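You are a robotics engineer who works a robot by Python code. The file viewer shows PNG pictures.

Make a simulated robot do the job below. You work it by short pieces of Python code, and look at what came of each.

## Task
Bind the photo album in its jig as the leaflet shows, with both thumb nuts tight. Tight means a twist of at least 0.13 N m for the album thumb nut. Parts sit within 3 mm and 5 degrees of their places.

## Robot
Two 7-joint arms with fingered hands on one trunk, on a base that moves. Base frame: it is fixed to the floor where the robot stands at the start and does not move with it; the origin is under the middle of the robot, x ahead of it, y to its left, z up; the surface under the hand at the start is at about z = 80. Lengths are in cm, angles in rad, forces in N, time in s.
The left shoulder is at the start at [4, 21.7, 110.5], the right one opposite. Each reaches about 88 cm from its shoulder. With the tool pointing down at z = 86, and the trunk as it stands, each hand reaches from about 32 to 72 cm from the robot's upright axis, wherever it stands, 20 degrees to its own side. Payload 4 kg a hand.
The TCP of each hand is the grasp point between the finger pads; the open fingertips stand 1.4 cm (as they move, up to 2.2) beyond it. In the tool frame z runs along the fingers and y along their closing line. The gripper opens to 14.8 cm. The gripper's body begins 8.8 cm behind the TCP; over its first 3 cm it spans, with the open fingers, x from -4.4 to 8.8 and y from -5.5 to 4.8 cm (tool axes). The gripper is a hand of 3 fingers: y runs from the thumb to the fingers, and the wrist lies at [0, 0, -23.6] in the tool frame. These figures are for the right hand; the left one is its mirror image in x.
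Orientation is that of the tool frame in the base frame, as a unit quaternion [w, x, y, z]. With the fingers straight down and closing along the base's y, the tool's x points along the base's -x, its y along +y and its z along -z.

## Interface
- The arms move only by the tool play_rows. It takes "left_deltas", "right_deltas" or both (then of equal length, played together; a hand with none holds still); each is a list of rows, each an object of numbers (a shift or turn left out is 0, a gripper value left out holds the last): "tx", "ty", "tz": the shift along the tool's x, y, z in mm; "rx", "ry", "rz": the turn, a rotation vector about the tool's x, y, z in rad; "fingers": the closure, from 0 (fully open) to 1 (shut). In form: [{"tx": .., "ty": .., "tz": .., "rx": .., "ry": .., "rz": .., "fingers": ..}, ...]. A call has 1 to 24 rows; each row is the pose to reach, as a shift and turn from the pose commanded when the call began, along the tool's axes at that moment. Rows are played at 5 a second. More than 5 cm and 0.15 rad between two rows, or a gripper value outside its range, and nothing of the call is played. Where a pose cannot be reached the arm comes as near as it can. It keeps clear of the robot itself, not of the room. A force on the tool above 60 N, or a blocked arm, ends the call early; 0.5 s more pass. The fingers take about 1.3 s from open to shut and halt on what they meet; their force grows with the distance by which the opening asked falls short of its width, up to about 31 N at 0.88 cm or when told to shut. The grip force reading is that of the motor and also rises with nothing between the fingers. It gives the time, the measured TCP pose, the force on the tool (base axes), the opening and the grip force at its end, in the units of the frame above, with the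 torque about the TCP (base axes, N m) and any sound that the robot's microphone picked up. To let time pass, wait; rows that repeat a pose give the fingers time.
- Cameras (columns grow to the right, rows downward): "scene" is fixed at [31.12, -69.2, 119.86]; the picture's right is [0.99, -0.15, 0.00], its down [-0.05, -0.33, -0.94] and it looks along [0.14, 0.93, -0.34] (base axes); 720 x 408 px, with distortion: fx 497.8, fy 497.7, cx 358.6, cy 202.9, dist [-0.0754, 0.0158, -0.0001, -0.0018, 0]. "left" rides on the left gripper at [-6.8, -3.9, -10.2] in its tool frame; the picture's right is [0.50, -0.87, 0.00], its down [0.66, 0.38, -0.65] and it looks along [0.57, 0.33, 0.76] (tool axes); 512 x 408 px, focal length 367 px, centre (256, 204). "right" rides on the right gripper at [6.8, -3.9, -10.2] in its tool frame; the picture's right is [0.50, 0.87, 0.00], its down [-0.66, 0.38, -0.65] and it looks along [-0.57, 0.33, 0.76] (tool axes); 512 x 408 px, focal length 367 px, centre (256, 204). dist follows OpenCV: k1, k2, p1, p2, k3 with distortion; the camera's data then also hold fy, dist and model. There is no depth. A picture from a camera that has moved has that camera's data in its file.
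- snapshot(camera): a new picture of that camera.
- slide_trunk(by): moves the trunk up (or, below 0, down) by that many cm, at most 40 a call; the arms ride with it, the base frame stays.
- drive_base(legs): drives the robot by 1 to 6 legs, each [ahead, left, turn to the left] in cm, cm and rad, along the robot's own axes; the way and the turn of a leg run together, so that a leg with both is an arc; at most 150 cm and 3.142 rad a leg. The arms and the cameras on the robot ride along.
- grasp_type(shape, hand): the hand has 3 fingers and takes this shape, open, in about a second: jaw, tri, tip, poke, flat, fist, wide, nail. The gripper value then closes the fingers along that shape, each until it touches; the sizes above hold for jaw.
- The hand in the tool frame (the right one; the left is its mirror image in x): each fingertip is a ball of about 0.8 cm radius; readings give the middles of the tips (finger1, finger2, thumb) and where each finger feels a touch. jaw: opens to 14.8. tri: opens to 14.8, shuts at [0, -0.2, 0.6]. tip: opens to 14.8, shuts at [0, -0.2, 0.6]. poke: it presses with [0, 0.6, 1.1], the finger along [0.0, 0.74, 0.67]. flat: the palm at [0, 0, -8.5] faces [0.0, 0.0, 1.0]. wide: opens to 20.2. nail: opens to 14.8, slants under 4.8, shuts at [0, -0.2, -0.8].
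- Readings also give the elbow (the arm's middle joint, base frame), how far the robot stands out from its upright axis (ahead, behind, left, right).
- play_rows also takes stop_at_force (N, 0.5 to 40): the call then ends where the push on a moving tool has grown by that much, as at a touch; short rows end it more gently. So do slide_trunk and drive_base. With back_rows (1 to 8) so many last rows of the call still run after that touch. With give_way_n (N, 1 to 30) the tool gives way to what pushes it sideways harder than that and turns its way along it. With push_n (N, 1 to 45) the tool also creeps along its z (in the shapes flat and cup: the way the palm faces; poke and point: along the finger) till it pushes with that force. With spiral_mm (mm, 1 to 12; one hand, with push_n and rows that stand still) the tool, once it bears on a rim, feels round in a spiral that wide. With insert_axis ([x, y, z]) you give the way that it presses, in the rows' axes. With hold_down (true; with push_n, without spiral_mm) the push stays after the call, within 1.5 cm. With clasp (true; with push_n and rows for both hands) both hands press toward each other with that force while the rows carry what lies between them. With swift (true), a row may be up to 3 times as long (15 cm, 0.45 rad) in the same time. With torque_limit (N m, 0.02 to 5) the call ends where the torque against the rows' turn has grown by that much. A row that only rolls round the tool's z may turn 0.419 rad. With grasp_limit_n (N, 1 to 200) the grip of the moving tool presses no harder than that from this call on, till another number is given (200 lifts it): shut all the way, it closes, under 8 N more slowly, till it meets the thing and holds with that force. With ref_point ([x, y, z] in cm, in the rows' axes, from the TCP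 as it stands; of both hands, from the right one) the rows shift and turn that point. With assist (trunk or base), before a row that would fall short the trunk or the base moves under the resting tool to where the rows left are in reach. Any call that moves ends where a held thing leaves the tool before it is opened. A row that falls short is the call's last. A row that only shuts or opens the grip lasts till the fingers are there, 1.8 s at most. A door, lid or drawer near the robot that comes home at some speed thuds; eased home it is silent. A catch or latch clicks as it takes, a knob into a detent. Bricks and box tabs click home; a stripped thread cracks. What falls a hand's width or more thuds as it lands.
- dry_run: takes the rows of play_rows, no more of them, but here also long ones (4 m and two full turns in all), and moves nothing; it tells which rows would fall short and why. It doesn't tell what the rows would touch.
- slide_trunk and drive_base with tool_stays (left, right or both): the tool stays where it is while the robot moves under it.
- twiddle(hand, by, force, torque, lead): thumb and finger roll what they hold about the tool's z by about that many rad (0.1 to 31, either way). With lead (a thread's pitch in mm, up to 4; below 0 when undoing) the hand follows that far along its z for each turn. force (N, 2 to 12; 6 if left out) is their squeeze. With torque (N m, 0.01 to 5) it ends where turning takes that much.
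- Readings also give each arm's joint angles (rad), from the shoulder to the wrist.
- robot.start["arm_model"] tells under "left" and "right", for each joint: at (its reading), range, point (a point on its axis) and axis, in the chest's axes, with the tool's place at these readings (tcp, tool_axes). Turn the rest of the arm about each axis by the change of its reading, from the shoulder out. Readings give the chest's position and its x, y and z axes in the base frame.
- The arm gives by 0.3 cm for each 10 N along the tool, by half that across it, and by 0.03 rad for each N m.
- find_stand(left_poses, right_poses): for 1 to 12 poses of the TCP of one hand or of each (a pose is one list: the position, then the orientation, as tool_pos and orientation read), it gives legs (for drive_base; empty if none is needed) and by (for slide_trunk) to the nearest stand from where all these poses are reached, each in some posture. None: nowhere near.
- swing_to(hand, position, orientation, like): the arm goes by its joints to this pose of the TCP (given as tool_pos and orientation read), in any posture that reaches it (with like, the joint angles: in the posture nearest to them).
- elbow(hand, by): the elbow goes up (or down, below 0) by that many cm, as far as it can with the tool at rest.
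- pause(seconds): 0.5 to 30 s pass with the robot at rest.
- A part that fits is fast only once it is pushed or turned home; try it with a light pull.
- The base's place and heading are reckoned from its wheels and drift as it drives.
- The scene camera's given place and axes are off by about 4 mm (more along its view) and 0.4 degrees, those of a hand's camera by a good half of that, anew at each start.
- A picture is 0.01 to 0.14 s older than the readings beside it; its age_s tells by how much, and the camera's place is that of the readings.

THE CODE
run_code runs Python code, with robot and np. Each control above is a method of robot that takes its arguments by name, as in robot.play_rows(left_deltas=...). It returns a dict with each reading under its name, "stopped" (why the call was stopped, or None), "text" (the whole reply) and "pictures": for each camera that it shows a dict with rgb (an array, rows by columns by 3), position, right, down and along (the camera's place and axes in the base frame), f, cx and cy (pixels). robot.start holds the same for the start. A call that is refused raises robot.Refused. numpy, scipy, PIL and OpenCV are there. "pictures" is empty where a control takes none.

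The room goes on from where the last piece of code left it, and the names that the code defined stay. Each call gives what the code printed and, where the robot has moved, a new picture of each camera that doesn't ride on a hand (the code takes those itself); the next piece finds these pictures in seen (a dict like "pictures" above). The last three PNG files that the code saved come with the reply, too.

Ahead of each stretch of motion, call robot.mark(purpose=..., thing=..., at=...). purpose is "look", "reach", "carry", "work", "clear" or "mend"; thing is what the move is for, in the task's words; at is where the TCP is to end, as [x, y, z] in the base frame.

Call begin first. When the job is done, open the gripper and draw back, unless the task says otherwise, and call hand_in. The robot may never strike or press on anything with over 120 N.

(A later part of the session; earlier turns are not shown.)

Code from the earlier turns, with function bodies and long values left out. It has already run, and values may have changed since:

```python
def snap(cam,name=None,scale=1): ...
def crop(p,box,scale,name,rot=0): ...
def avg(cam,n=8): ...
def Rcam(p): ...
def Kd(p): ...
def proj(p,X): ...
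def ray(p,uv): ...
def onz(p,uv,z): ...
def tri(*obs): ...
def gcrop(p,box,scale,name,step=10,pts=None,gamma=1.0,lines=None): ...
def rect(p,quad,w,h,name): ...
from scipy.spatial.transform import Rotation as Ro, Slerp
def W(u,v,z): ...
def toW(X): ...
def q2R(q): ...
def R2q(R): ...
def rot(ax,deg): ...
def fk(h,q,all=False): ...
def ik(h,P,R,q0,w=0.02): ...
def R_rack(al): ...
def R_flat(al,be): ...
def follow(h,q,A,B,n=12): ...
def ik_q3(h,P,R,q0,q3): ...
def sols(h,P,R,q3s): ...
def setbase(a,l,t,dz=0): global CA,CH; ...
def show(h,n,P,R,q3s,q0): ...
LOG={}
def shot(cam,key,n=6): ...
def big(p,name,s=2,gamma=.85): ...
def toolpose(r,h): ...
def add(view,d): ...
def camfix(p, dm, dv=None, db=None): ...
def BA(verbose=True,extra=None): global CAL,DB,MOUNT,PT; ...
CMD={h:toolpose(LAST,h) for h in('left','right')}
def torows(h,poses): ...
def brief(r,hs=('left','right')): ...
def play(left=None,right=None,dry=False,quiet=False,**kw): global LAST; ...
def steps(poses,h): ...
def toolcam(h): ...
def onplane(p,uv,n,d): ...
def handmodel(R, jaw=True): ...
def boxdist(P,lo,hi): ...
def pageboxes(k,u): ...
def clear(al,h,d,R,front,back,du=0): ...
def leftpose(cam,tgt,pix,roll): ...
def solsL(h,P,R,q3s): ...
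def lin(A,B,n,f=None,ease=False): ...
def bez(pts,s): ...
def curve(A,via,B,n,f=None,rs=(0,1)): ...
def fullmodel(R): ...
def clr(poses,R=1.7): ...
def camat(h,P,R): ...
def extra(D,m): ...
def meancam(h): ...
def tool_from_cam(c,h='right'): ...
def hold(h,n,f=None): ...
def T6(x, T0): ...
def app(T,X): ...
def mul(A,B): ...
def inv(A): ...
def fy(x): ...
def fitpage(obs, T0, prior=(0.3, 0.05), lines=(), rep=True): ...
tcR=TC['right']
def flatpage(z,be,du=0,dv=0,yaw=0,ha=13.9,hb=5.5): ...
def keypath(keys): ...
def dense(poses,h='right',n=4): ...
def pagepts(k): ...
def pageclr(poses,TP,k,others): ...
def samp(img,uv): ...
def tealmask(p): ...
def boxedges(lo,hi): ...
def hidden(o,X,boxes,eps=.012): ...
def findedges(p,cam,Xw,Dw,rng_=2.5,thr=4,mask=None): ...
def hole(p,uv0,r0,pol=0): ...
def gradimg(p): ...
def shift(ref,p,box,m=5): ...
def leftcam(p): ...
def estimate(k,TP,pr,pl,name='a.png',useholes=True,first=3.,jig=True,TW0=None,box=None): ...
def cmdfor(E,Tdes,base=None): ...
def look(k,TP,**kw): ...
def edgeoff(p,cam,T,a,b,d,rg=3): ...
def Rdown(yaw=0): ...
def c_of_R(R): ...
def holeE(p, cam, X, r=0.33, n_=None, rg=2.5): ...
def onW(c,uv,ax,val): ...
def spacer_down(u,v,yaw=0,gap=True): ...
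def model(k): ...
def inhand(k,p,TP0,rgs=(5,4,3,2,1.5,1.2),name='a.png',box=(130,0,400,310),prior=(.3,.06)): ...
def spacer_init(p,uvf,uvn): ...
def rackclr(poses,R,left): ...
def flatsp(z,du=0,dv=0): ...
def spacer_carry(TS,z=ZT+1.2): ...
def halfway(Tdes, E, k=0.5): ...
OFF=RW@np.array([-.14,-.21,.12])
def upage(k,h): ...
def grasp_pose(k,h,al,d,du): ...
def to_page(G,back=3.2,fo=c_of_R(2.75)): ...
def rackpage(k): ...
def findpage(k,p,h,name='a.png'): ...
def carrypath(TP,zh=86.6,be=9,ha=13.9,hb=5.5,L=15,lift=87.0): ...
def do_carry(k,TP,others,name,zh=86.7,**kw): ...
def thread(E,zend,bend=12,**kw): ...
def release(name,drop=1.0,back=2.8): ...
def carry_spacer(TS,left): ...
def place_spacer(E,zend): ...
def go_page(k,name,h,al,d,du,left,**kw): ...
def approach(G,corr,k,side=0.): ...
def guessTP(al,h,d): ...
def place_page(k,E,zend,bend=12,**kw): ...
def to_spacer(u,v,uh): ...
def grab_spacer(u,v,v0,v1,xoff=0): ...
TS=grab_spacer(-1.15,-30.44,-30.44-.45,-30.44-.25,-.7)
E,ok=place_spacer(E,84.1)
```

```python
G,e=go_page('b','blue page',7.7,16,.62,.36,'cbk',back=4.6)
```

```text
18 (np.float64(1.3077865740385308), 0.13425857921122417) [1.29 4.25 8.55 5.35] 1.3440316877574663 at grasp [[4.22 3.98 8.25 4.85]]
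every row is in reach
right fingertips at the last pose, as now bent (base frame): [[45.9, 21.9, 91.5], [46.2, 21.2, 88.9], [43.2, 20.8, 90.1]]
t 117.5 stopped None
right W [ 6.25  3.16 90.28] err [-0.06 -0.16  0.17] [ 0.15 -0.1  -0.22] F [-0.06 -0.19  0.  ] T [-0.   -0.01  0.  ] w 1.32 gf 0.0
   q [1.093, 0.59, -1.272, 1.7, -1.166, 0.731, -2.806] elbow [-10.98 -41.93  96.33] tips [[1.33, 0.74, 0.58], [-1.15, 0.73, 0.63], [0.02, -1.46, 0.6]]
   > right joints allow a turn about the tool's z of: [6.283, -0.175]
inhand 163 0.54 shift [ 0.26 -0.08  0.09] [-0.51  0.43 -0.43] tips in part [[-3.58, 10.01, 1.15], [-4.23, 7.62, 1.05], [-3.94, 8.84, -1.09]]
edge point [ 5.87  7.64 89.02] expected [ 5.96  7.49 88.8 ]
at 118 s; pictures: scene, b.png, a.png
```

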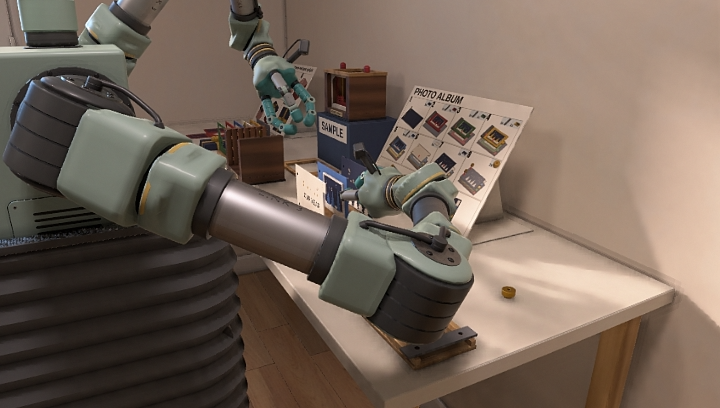

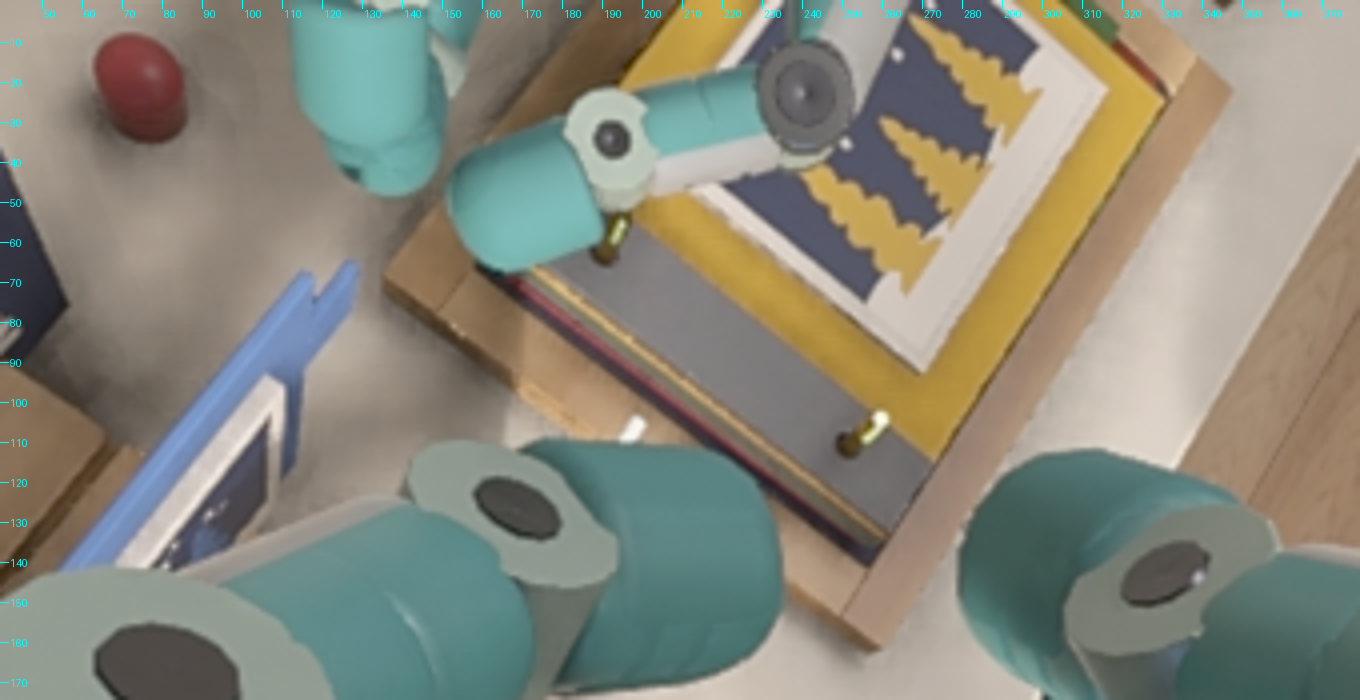

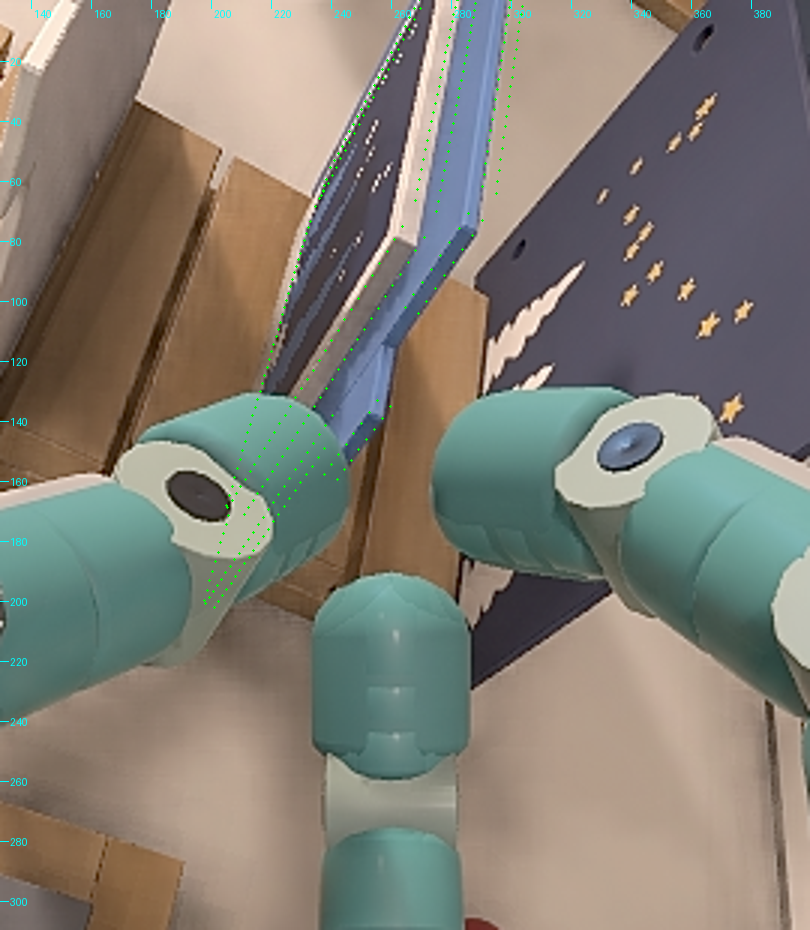

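```python
p=LOG['p_b'];Tt=(CMD['right'][0]+OFF,CMD['right'][1]);T0=mul(inv(Tt),rackpage('b'))
print(proj(tcR,app(T0,[(0,11,-.1),(1.32,9.5,-.45),(-1.5,8.8,-.1)])))
T=fitpage([(tcR,(0,11,-.1),(284.5,74.8)),(tcR,(0,11,.1),(288.5,76.5)),(tcR,(1.32,9.5,-.45),(262.2,78.2)),(tcR,(-1.5,8.8,-.1),(252.8,136.8)),(tcR,(0,8.8,-.1),(257.8,113.8))],T0,prior=(.15,.015))
T=inhand('b',p,T,rgs=(2,1.5,1.2),prior=(.1,.01));e=toW(app(mul(Tt,T),[0,7.7,0]));print(e,toW(app(rackpage('b'),[0,7.7,0])))
```

```text
[[288.95  72.56]
 [266.19  75.99]
 [257.3  136.04]]
res [[-0.3, -0.4], [0.2, 0.4], [0.0, 0.2], [0.1, 0.6], [0.1, -0.9]]
inhand 230 0.48 shift [-0.   -0.02 -0.05] [ 0.16 -0.56 -0.27] tips in part [[-3.44, 10.3, 1.19], [-4.02, 7.89, 1.1], [-3.77, 9.11, -1.05]]
[ 5.84  7.42 88.63] [ 5.96  7.49 88.8 ]
at 118 s; pictures: a.png
```

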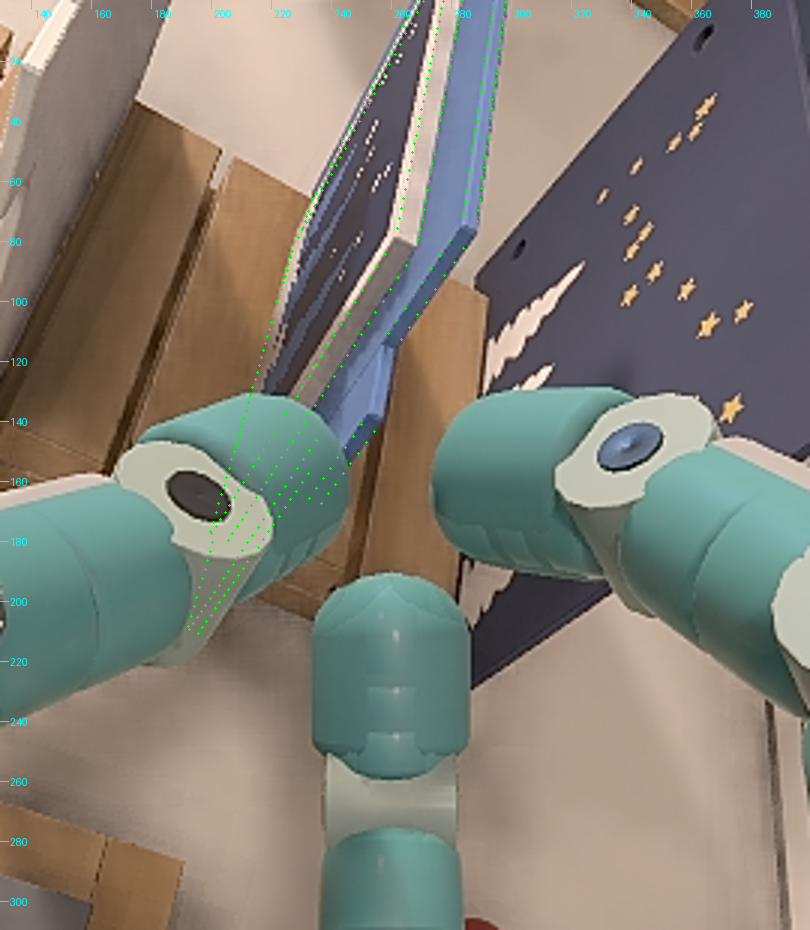

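```python
a=approach(G,(-.09,-.03,-.08),'b')
if a is not None:
    TP=inhand('b',a,guessTP(16,7.7,.62),name='a.png',prior=(.1,.012));big(a,'b.png')
```

```text
t 120.0 stopped None
right W [ 6.33  7.52 88.92] err [-0.03 -0.19  0.15] [ 0.08 -0.15 -0.26] F [ 0.5  -0.38  0.4 ] T [0.03 0.01 0.01] w 1.32 gf 0.1
   q [1.091, 0.487, -1.309, 1.649, -1.215, 0.667, -2.749] elbow [ -9.57 -38.43  95.52] tips [[1.33, 0.74, 0.58], [-1.15, 0.73, 0.63], [0.02, -1.46, 0.6]]
   > right joints allow a turn about the tool's z of: [6.283, -0.175]
t 121.1 stopped None
right W [ 6.33  7.51 88.91] err [-0.04 -0.2   0.14] [ 0.1  -0.03 -0.16] F [-0.13 -0.38  0.8 ] T [-0.01  0.    0.02] w 0.24 gf 31.5
   q [1.091, 0.487, -1.309, 1.649, -1.215, 0.667, -2.749] elbow [ -9.57 -38.43  95.52] tips [[0.57, 0.41, 0.47], [-0.53, 0.38, 0.48], [0.02, -0.75, 0.5]]
   > left_mean force: [-0.04, -0.02, -0.15]
   > right_mean force: [0.01, -0.09, -0.16]
   > right_touch: [-, -, [0.0, -0.39, 0.58]]
   > right joints allow a turn about the tool's z of: [6.283, -0.175]
inhand 268 0.29 shift [0.2  0.04 0.13] [-0.71 -1.22 -0.73] tips in part [[0.46, 8.13, 0.7], [0.19, 7.06, 0.66], [0.34, 7.6, -0.47]]
at 121 s; pictures: scene, a.png, b.png
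```

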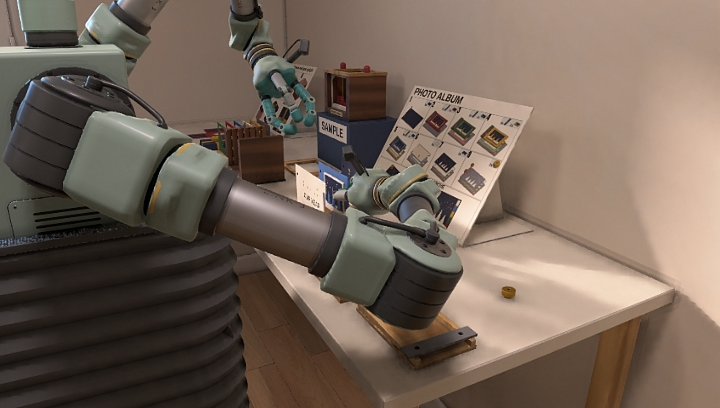

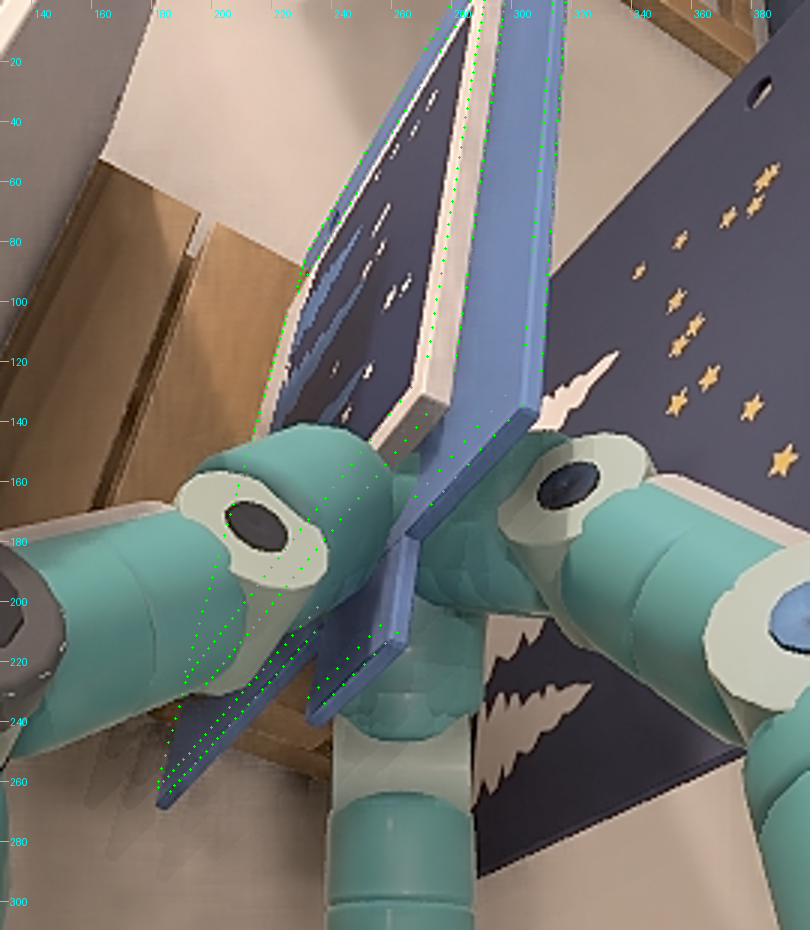

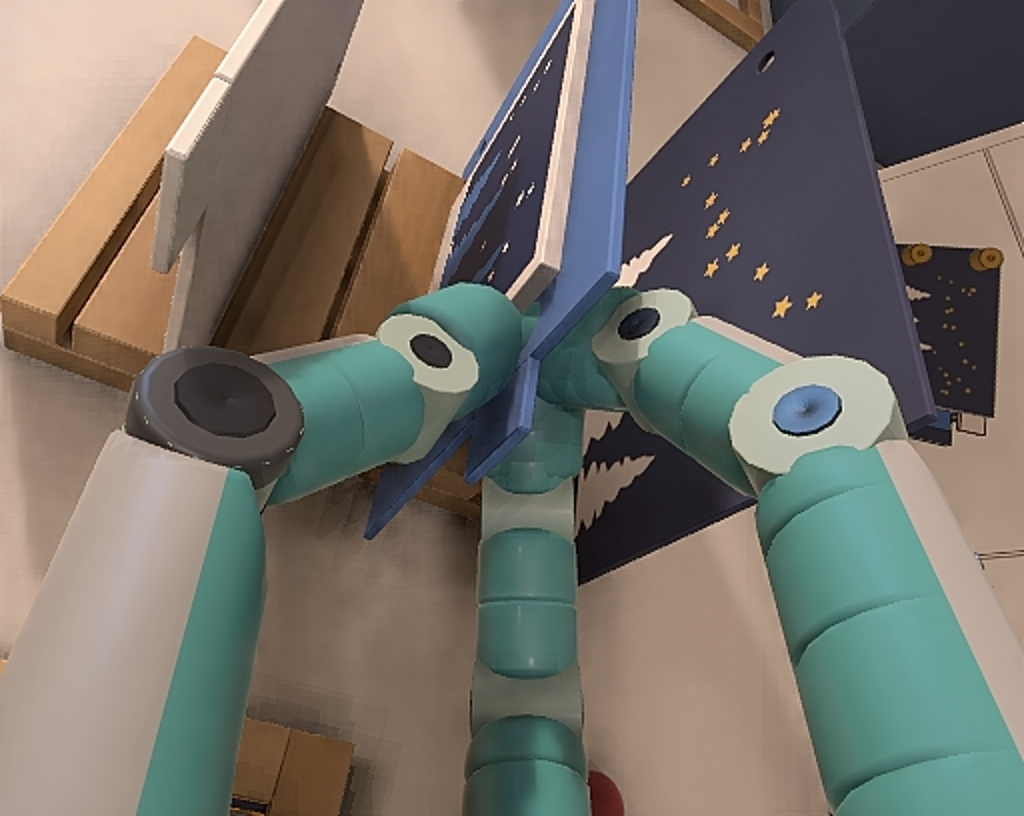

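```python
import io,contextlib
def score(k,p,T):
    M=model(k);vis=~hidden(app(inv(T),tcR['position']),M['X'],M['B']);X=M['X'][vis]
    ok,uv,n=findedges(p,tcR,app(T,X),M['D'][vis]@T[1].T,1.5,mask=tealmask(p));d=((proj(tcR,app(T,X))-uv)*n).sum(1)
    w=1/np.linalg.norm(app(T,X)-tcR['position'],axis=1)**2*200
    return (w*ok*np.exp(-(d/.7)**2)).sum()
def inhand_ms(k,p,T0,name='a.png',prior=(.15,.015),das=(-.3,-.15,0,.15),dbs=(-.2,0,.2)):
    best=None
    for da in das:
        for db in dbs:
            with contextlib.redirect_stdout(io.StringIO()):
                T=inhand(k,p,(T0[0]+T0[1]@np.array([da,db,0]),T0[1]),rgs=(3,2,1.5),name='tmp.jpg',prior=prior)
            s=score(k,p,T)
            if best is None or s>best[0]:best=(s,T,da,db)
    print('best start',best[2:],round(best[0],1));return inhand(k,p,best[1],rgs=(1.5,1.2),name=name,prior=prior)
TP=inhand_ms('b',a,guessTP(16,7.7,.62),name='c.png')
if do_carry('b',TP,'ck','blue page',zh=86.8):
    a=shot('right','h_b');TP=inhand_ms('b',a,TP,name='b.png',prior=(.15,.03),das=(-.15,0,.15),dbs=(0,))
    E=look('b',TP);E=look('b',E['TP'],first=2)
```

```text
best start (-0.3, 0.2) 158.6
inhand 292 0.33 shift [-0.02  0.02  0.06] [ 0.04 -0.11  0.04] tips in part [[0.73, 8.2, 0.64], [0.46, 7.13, 0.59], [0.61, 7.68, -0.53]]
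(np.float64(3.526843214287509), 0.13190780467694893) page clr [ 1.39  3.69  5.09 89.21] 98.2883154977405 early [ 3.46  4.88  2.51 92.21] hand [4.1  4.08 4.17 5.01]
every row is in reach
right fingertips at the last pose, as now bent (base frame): [[47.1, 4.1, 88.3], [46.2, 3.7, 88.3], [46.6, 4.1, 89.4]]
t 126.5 stopped None
right W [  2.13 -13.88  88.8 ] err [-0.12 -0.27  0.19] [ 0.04 -0.19 -0.19] F [ 0.73 -0.35  0.2 ] T [-0.02 -0.    0.  ] w 0.24 gf 30.6
   q [1.068, 0.846, -1.34, 1.47, -0.806, 1.421, -2.068] elbow [-16.36 -49.33  98.47] tips [[0.53, 0.55, 0.41], [-0.43, 0.5, 0.47], [0.06, -0.72, 0.42]]
   > right_touch: [-, -, [0.05, -0.33, 0.49]]
   > right joints allow a turn about the tool's z of: [5.76, -1.047]
best start (-0.15, 0) 199.8
inhand 305 0.17 shift [ 0.01 -0.   -0.01] [-0.01 -0.01 -0.01] tips in part [[0.8, 8.04, 0.8], [0.62, 7.1, 0.73], [0.68, 7.62, -0.48]]
fit [('r', 305, 0.18), ('l', 236, 0.25), ('j', 78, 0.54)] lshift [-0.56  0.31] holes [([-0.16, -0.18], 3.5, 113), ([-0.07, 0.08], 4.0, 97)]
 moved in hand [-0.04  0.05 -0.03] [ 0.06  0.   -0.03]  cam corr [ 0.01 -0.03  0.13] [-0.02  0.06  0.05]
 hole-post mm: A [-1.16 -0.1  14.67] B [-1.21  0.02 15.81]  pitch 9.1
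fit [('r', 303, 0.17), ('l', 236, 0.25), ('j', 78, 0.39)] lshift [-0.56  0.31] holes [([-0.14, -0.18], 3.5, 112), ([-0.07, 0.08], 3.9, 98)]
 moved in hand [-0.01  0.01 -0.01] [ 0.01 -0.   -0.  ]  cam corr [ 0.01 -0.03  0.12] [-0.03  0.06  0.03]
 hole-post mm: A [-1.16 -0.11 14.67] B [-1.21  0.03 15.82]  pitch 9.0
at 126 s; pictures: scene, c.png, b.png, a.png
```

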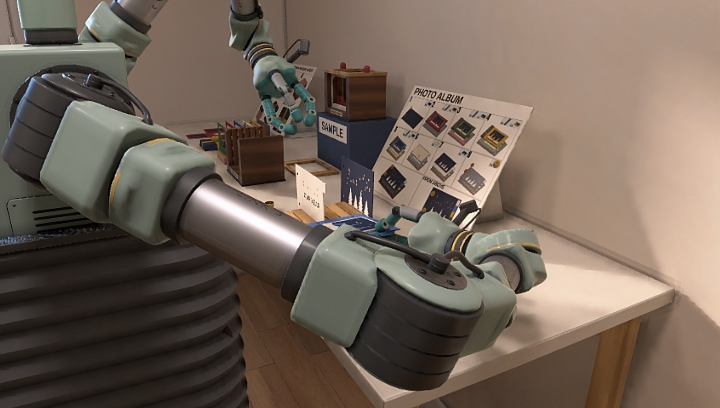

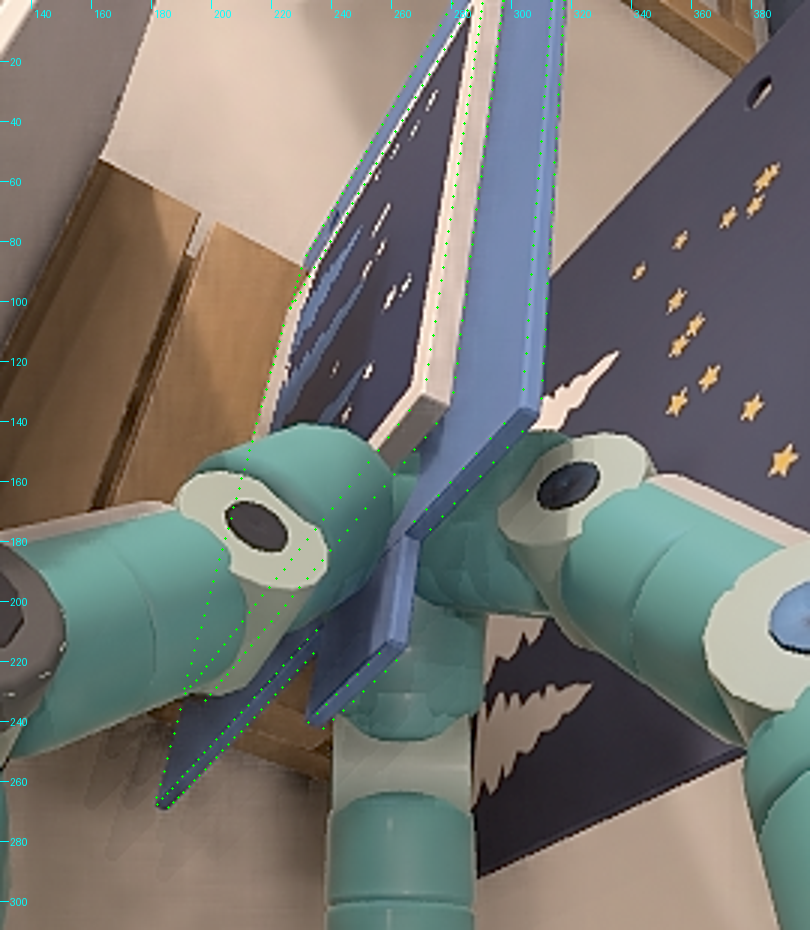

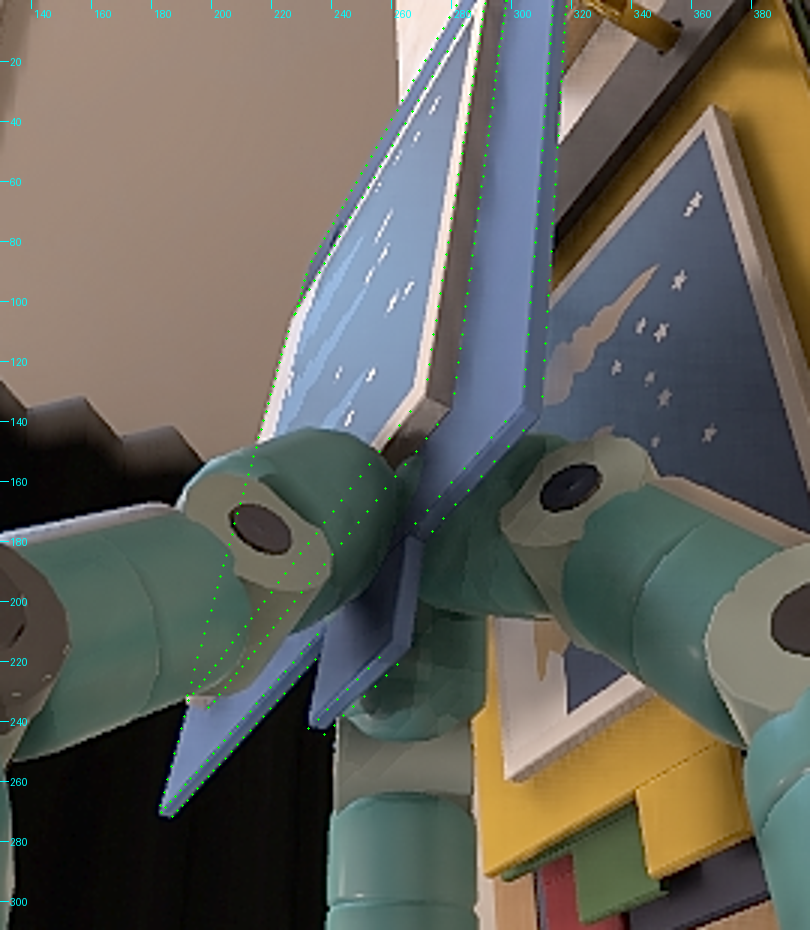

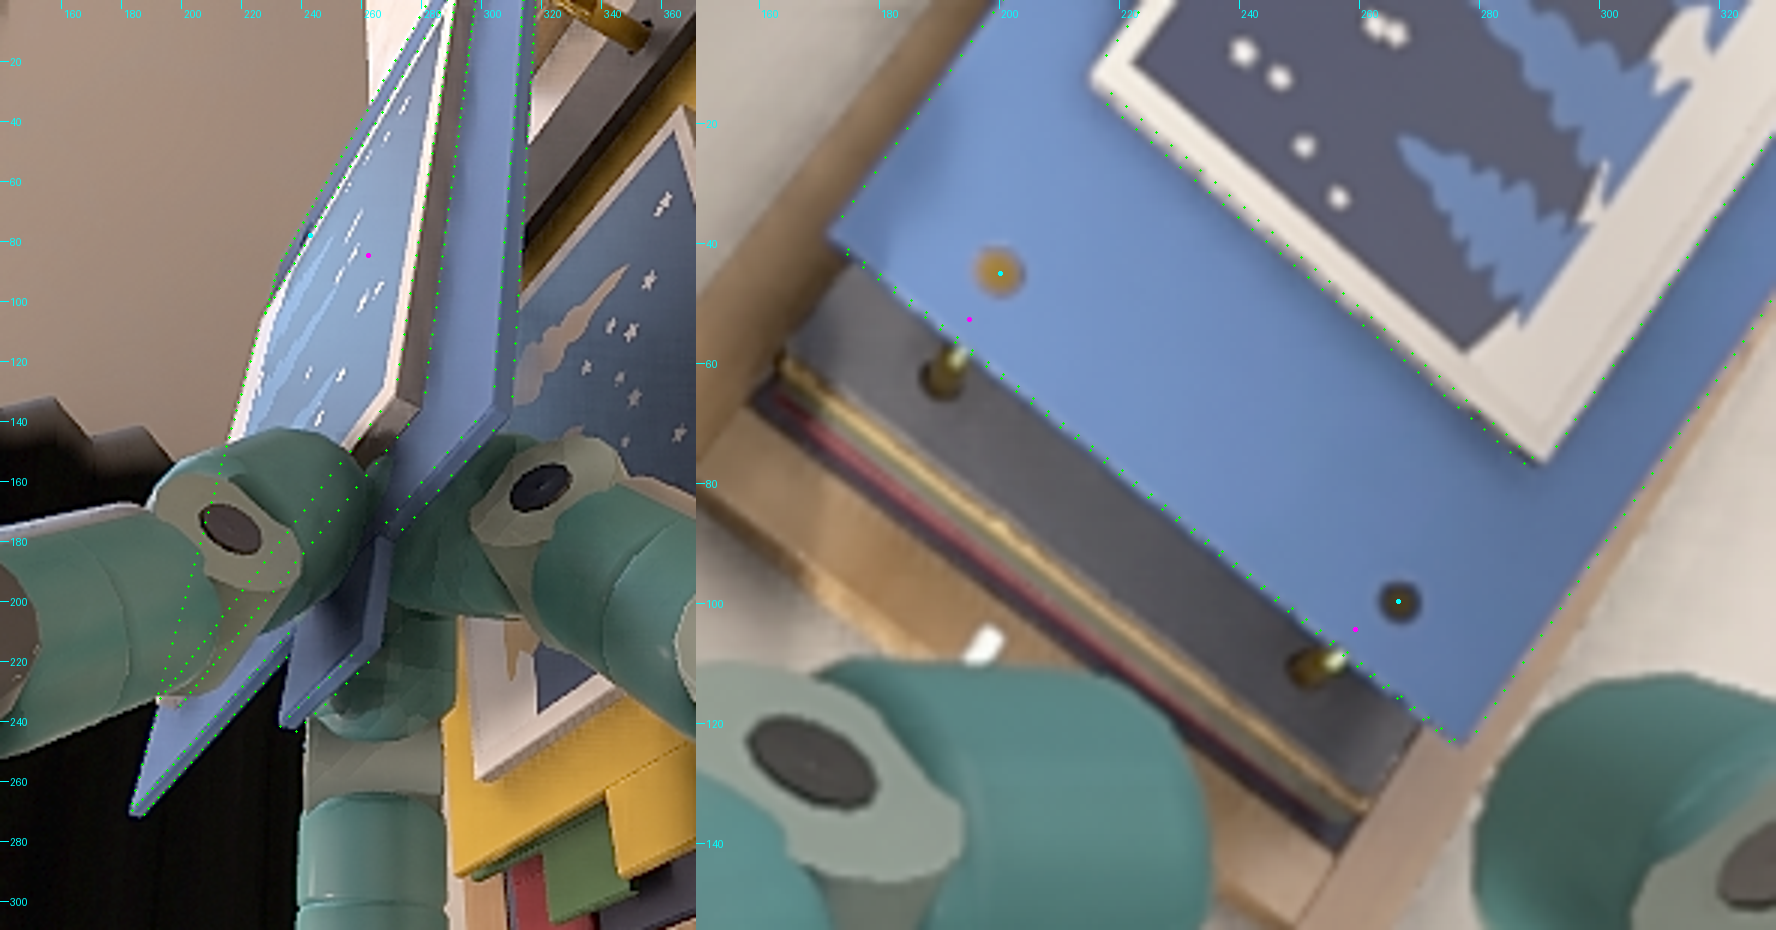

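```python
E,ok=place_page('b',E,83.55,10.5)
```

```text
t 127.6 stopped None
right W [  2.2  -13.92  87.41] err [-0.17 -0.28  0.24] [ 0.08 -0.3  -0.03] F [ 0.28 -0.1  -0.6 ] T [-0.01 -0.03 -0.01] w 0.24 gf 30.6
   q [1.038, 0.826, -1.339, 1.421, -0.806, 1.454, -2.117] elbow [-16.21 -48.74  97.43] tips [[0.53, 0.55, 0.41], [-0.43, 0.5, 0.47], [0.06, -0.72, 0.42]]
   > right_touch: [-, -, [-0.01, -0.28, 0.41]]
   > right joints allow a turn about the tool's z of: [5.76, -1.047]
fit [('r', 303, 0.19), ('l', 247, 0.14), ('j', 64, 0.58)] lshift [-0.62  0.25] holes []
 moved in hand [-0.01  0.01 -0.01] [-0.    0.01 -0.07]  cam corr [ 0.04 -0.05  0.15] [-0.02  0.06  0.02]
 hole-post mm: A [ 0.45 -0.36  4.35] B [ 0.4  -0.29  4.53]  pitch 8.1
hand clr [11.74  1.41  1.36  2.47]
t 129.1 stopped None
right W [  2.22 -13.68  85.73] err [-0.1  -0.14  0.11] [ 0.21 -0.09  0.01] F [-0.   -0.63 -0.8 ] T [-0.02 -0.02  0.03] w 0.24 gf 31.2
   q [1.033, 0.819, -1.354, 1.41, -0.833, 1.443, -2.107] elbow [-16.07 -48.59  97.33] tips [[0.53, 0.55, 0.41], [-0.43, 0.5, 0.47], [0.06, -0.72, 0.42]]
   > right_touch: [-, -, [0.07, -0.3, 0.49]]
   > right joints allow a turn about the tool's z of: [5.76, -1.047]
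fit [('r', 307, 0.21), ('l', 285, 0.21), ('j', 63, 0.57)] lshift [-0.56  0.25] holes []
 moved in hand [ 0.01 -0.01  0.01] [-0.02  0.01  0.02]  cam corr [ 0.01 -0.05  0.14] [0.02 0.04 0.04]
 hole-post mm: A [ -0.06   0.28 -15.56] B [ -0.1    0.37 -15.6 ]  pitch 10.1
at 129 s; pictures: scene, b.png, a.png
```

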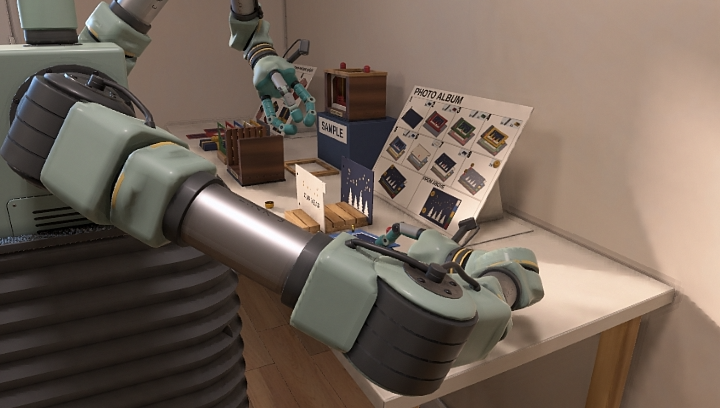

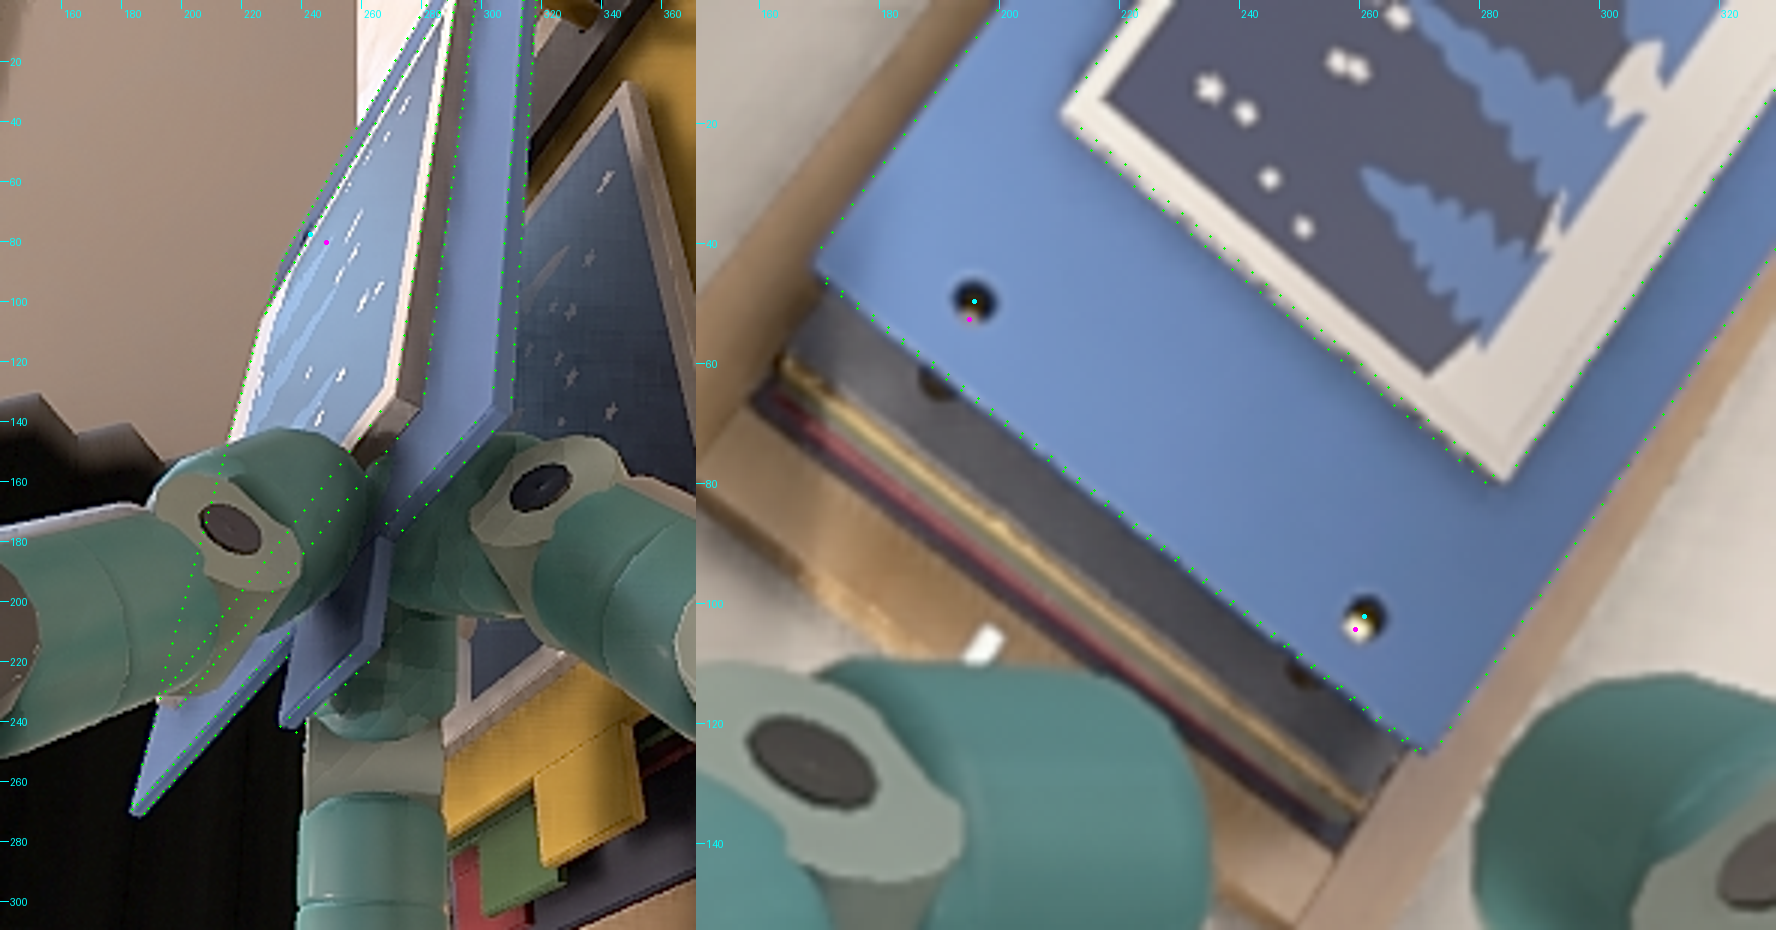

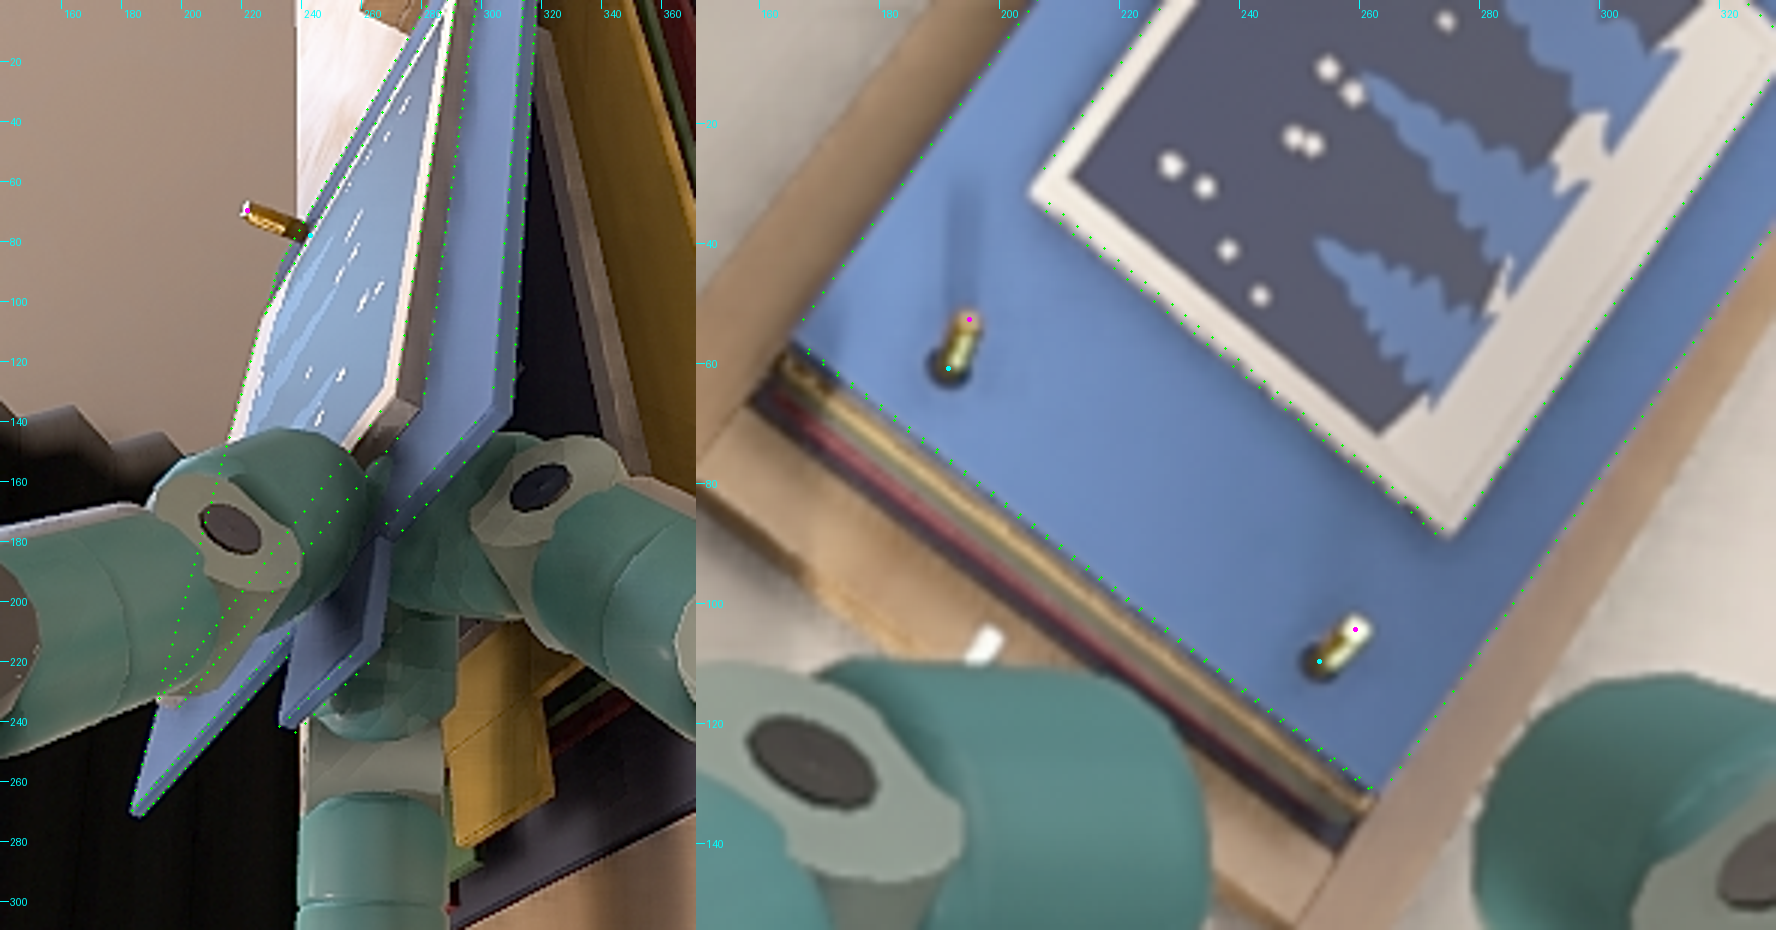

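```python
r=release('blue page',.3,4.4);print(r['stopped'],[l for l in r['text'].split('\n') if 'sound' in l])
Tw=to_spacer(-1.1,-34.48,-1.1)
b=shot('left','l10');gcrop(b,(130,0,380,175),5,'b.png',gamma=.7)
```

```text
release clr [11.63  1.22  1.12  2.32]
None []
(np.float64(2.081470215096007), 0.11734153808800789) [15.63  1.6   1.03  2.46]
every row is in reach
right fingertips at the last pose, as now bent (base frame): [[52.4, -17.8, 84.8], [49.4, -18.8, 84.8], [50.1, -15.8, 84.8]]
t 134.3 stopped None
right W [ -1.08 -34.96  85.36] err [-0.12 -0.19  0.08] [ 0.21 -0.15 -0.03] F [ 0.41 -0.03 -0.6 ] T [ 0.03  0.01 -0.01] w 4.09 gf 0.1
   q [1.78, 1.086, -1.888, 2.033, -2.058, 1.689, -1.154] elbow [-20.49 -54.94 113.6 ] tips [[2.45, 1.44, 0.6], [-2.45, 1.42, 0.55], [0.06, -2.88, 0.64]]
   > right joints allow a turn about the tool's z of: [4.712, -1.92]
inhand 154 0.15 shift [ 0.06 -0.04 -0.01] [ 0.02 -0.37 -0.1 ] tips in part [[-1.99, 2.37, -3.07], [-1.96, -2.53, -3.09], [2.34, -0.01, -3.01]]
spacer at [ -1.04 -34.44  81.74] holes [[ -4.54 -34.43  81.77]
 [  2.46 -34.44  81.72]] by reading [ -1.16 -34.53  81.73]
at 134 s; pictures: scene, a.png, b.png
```

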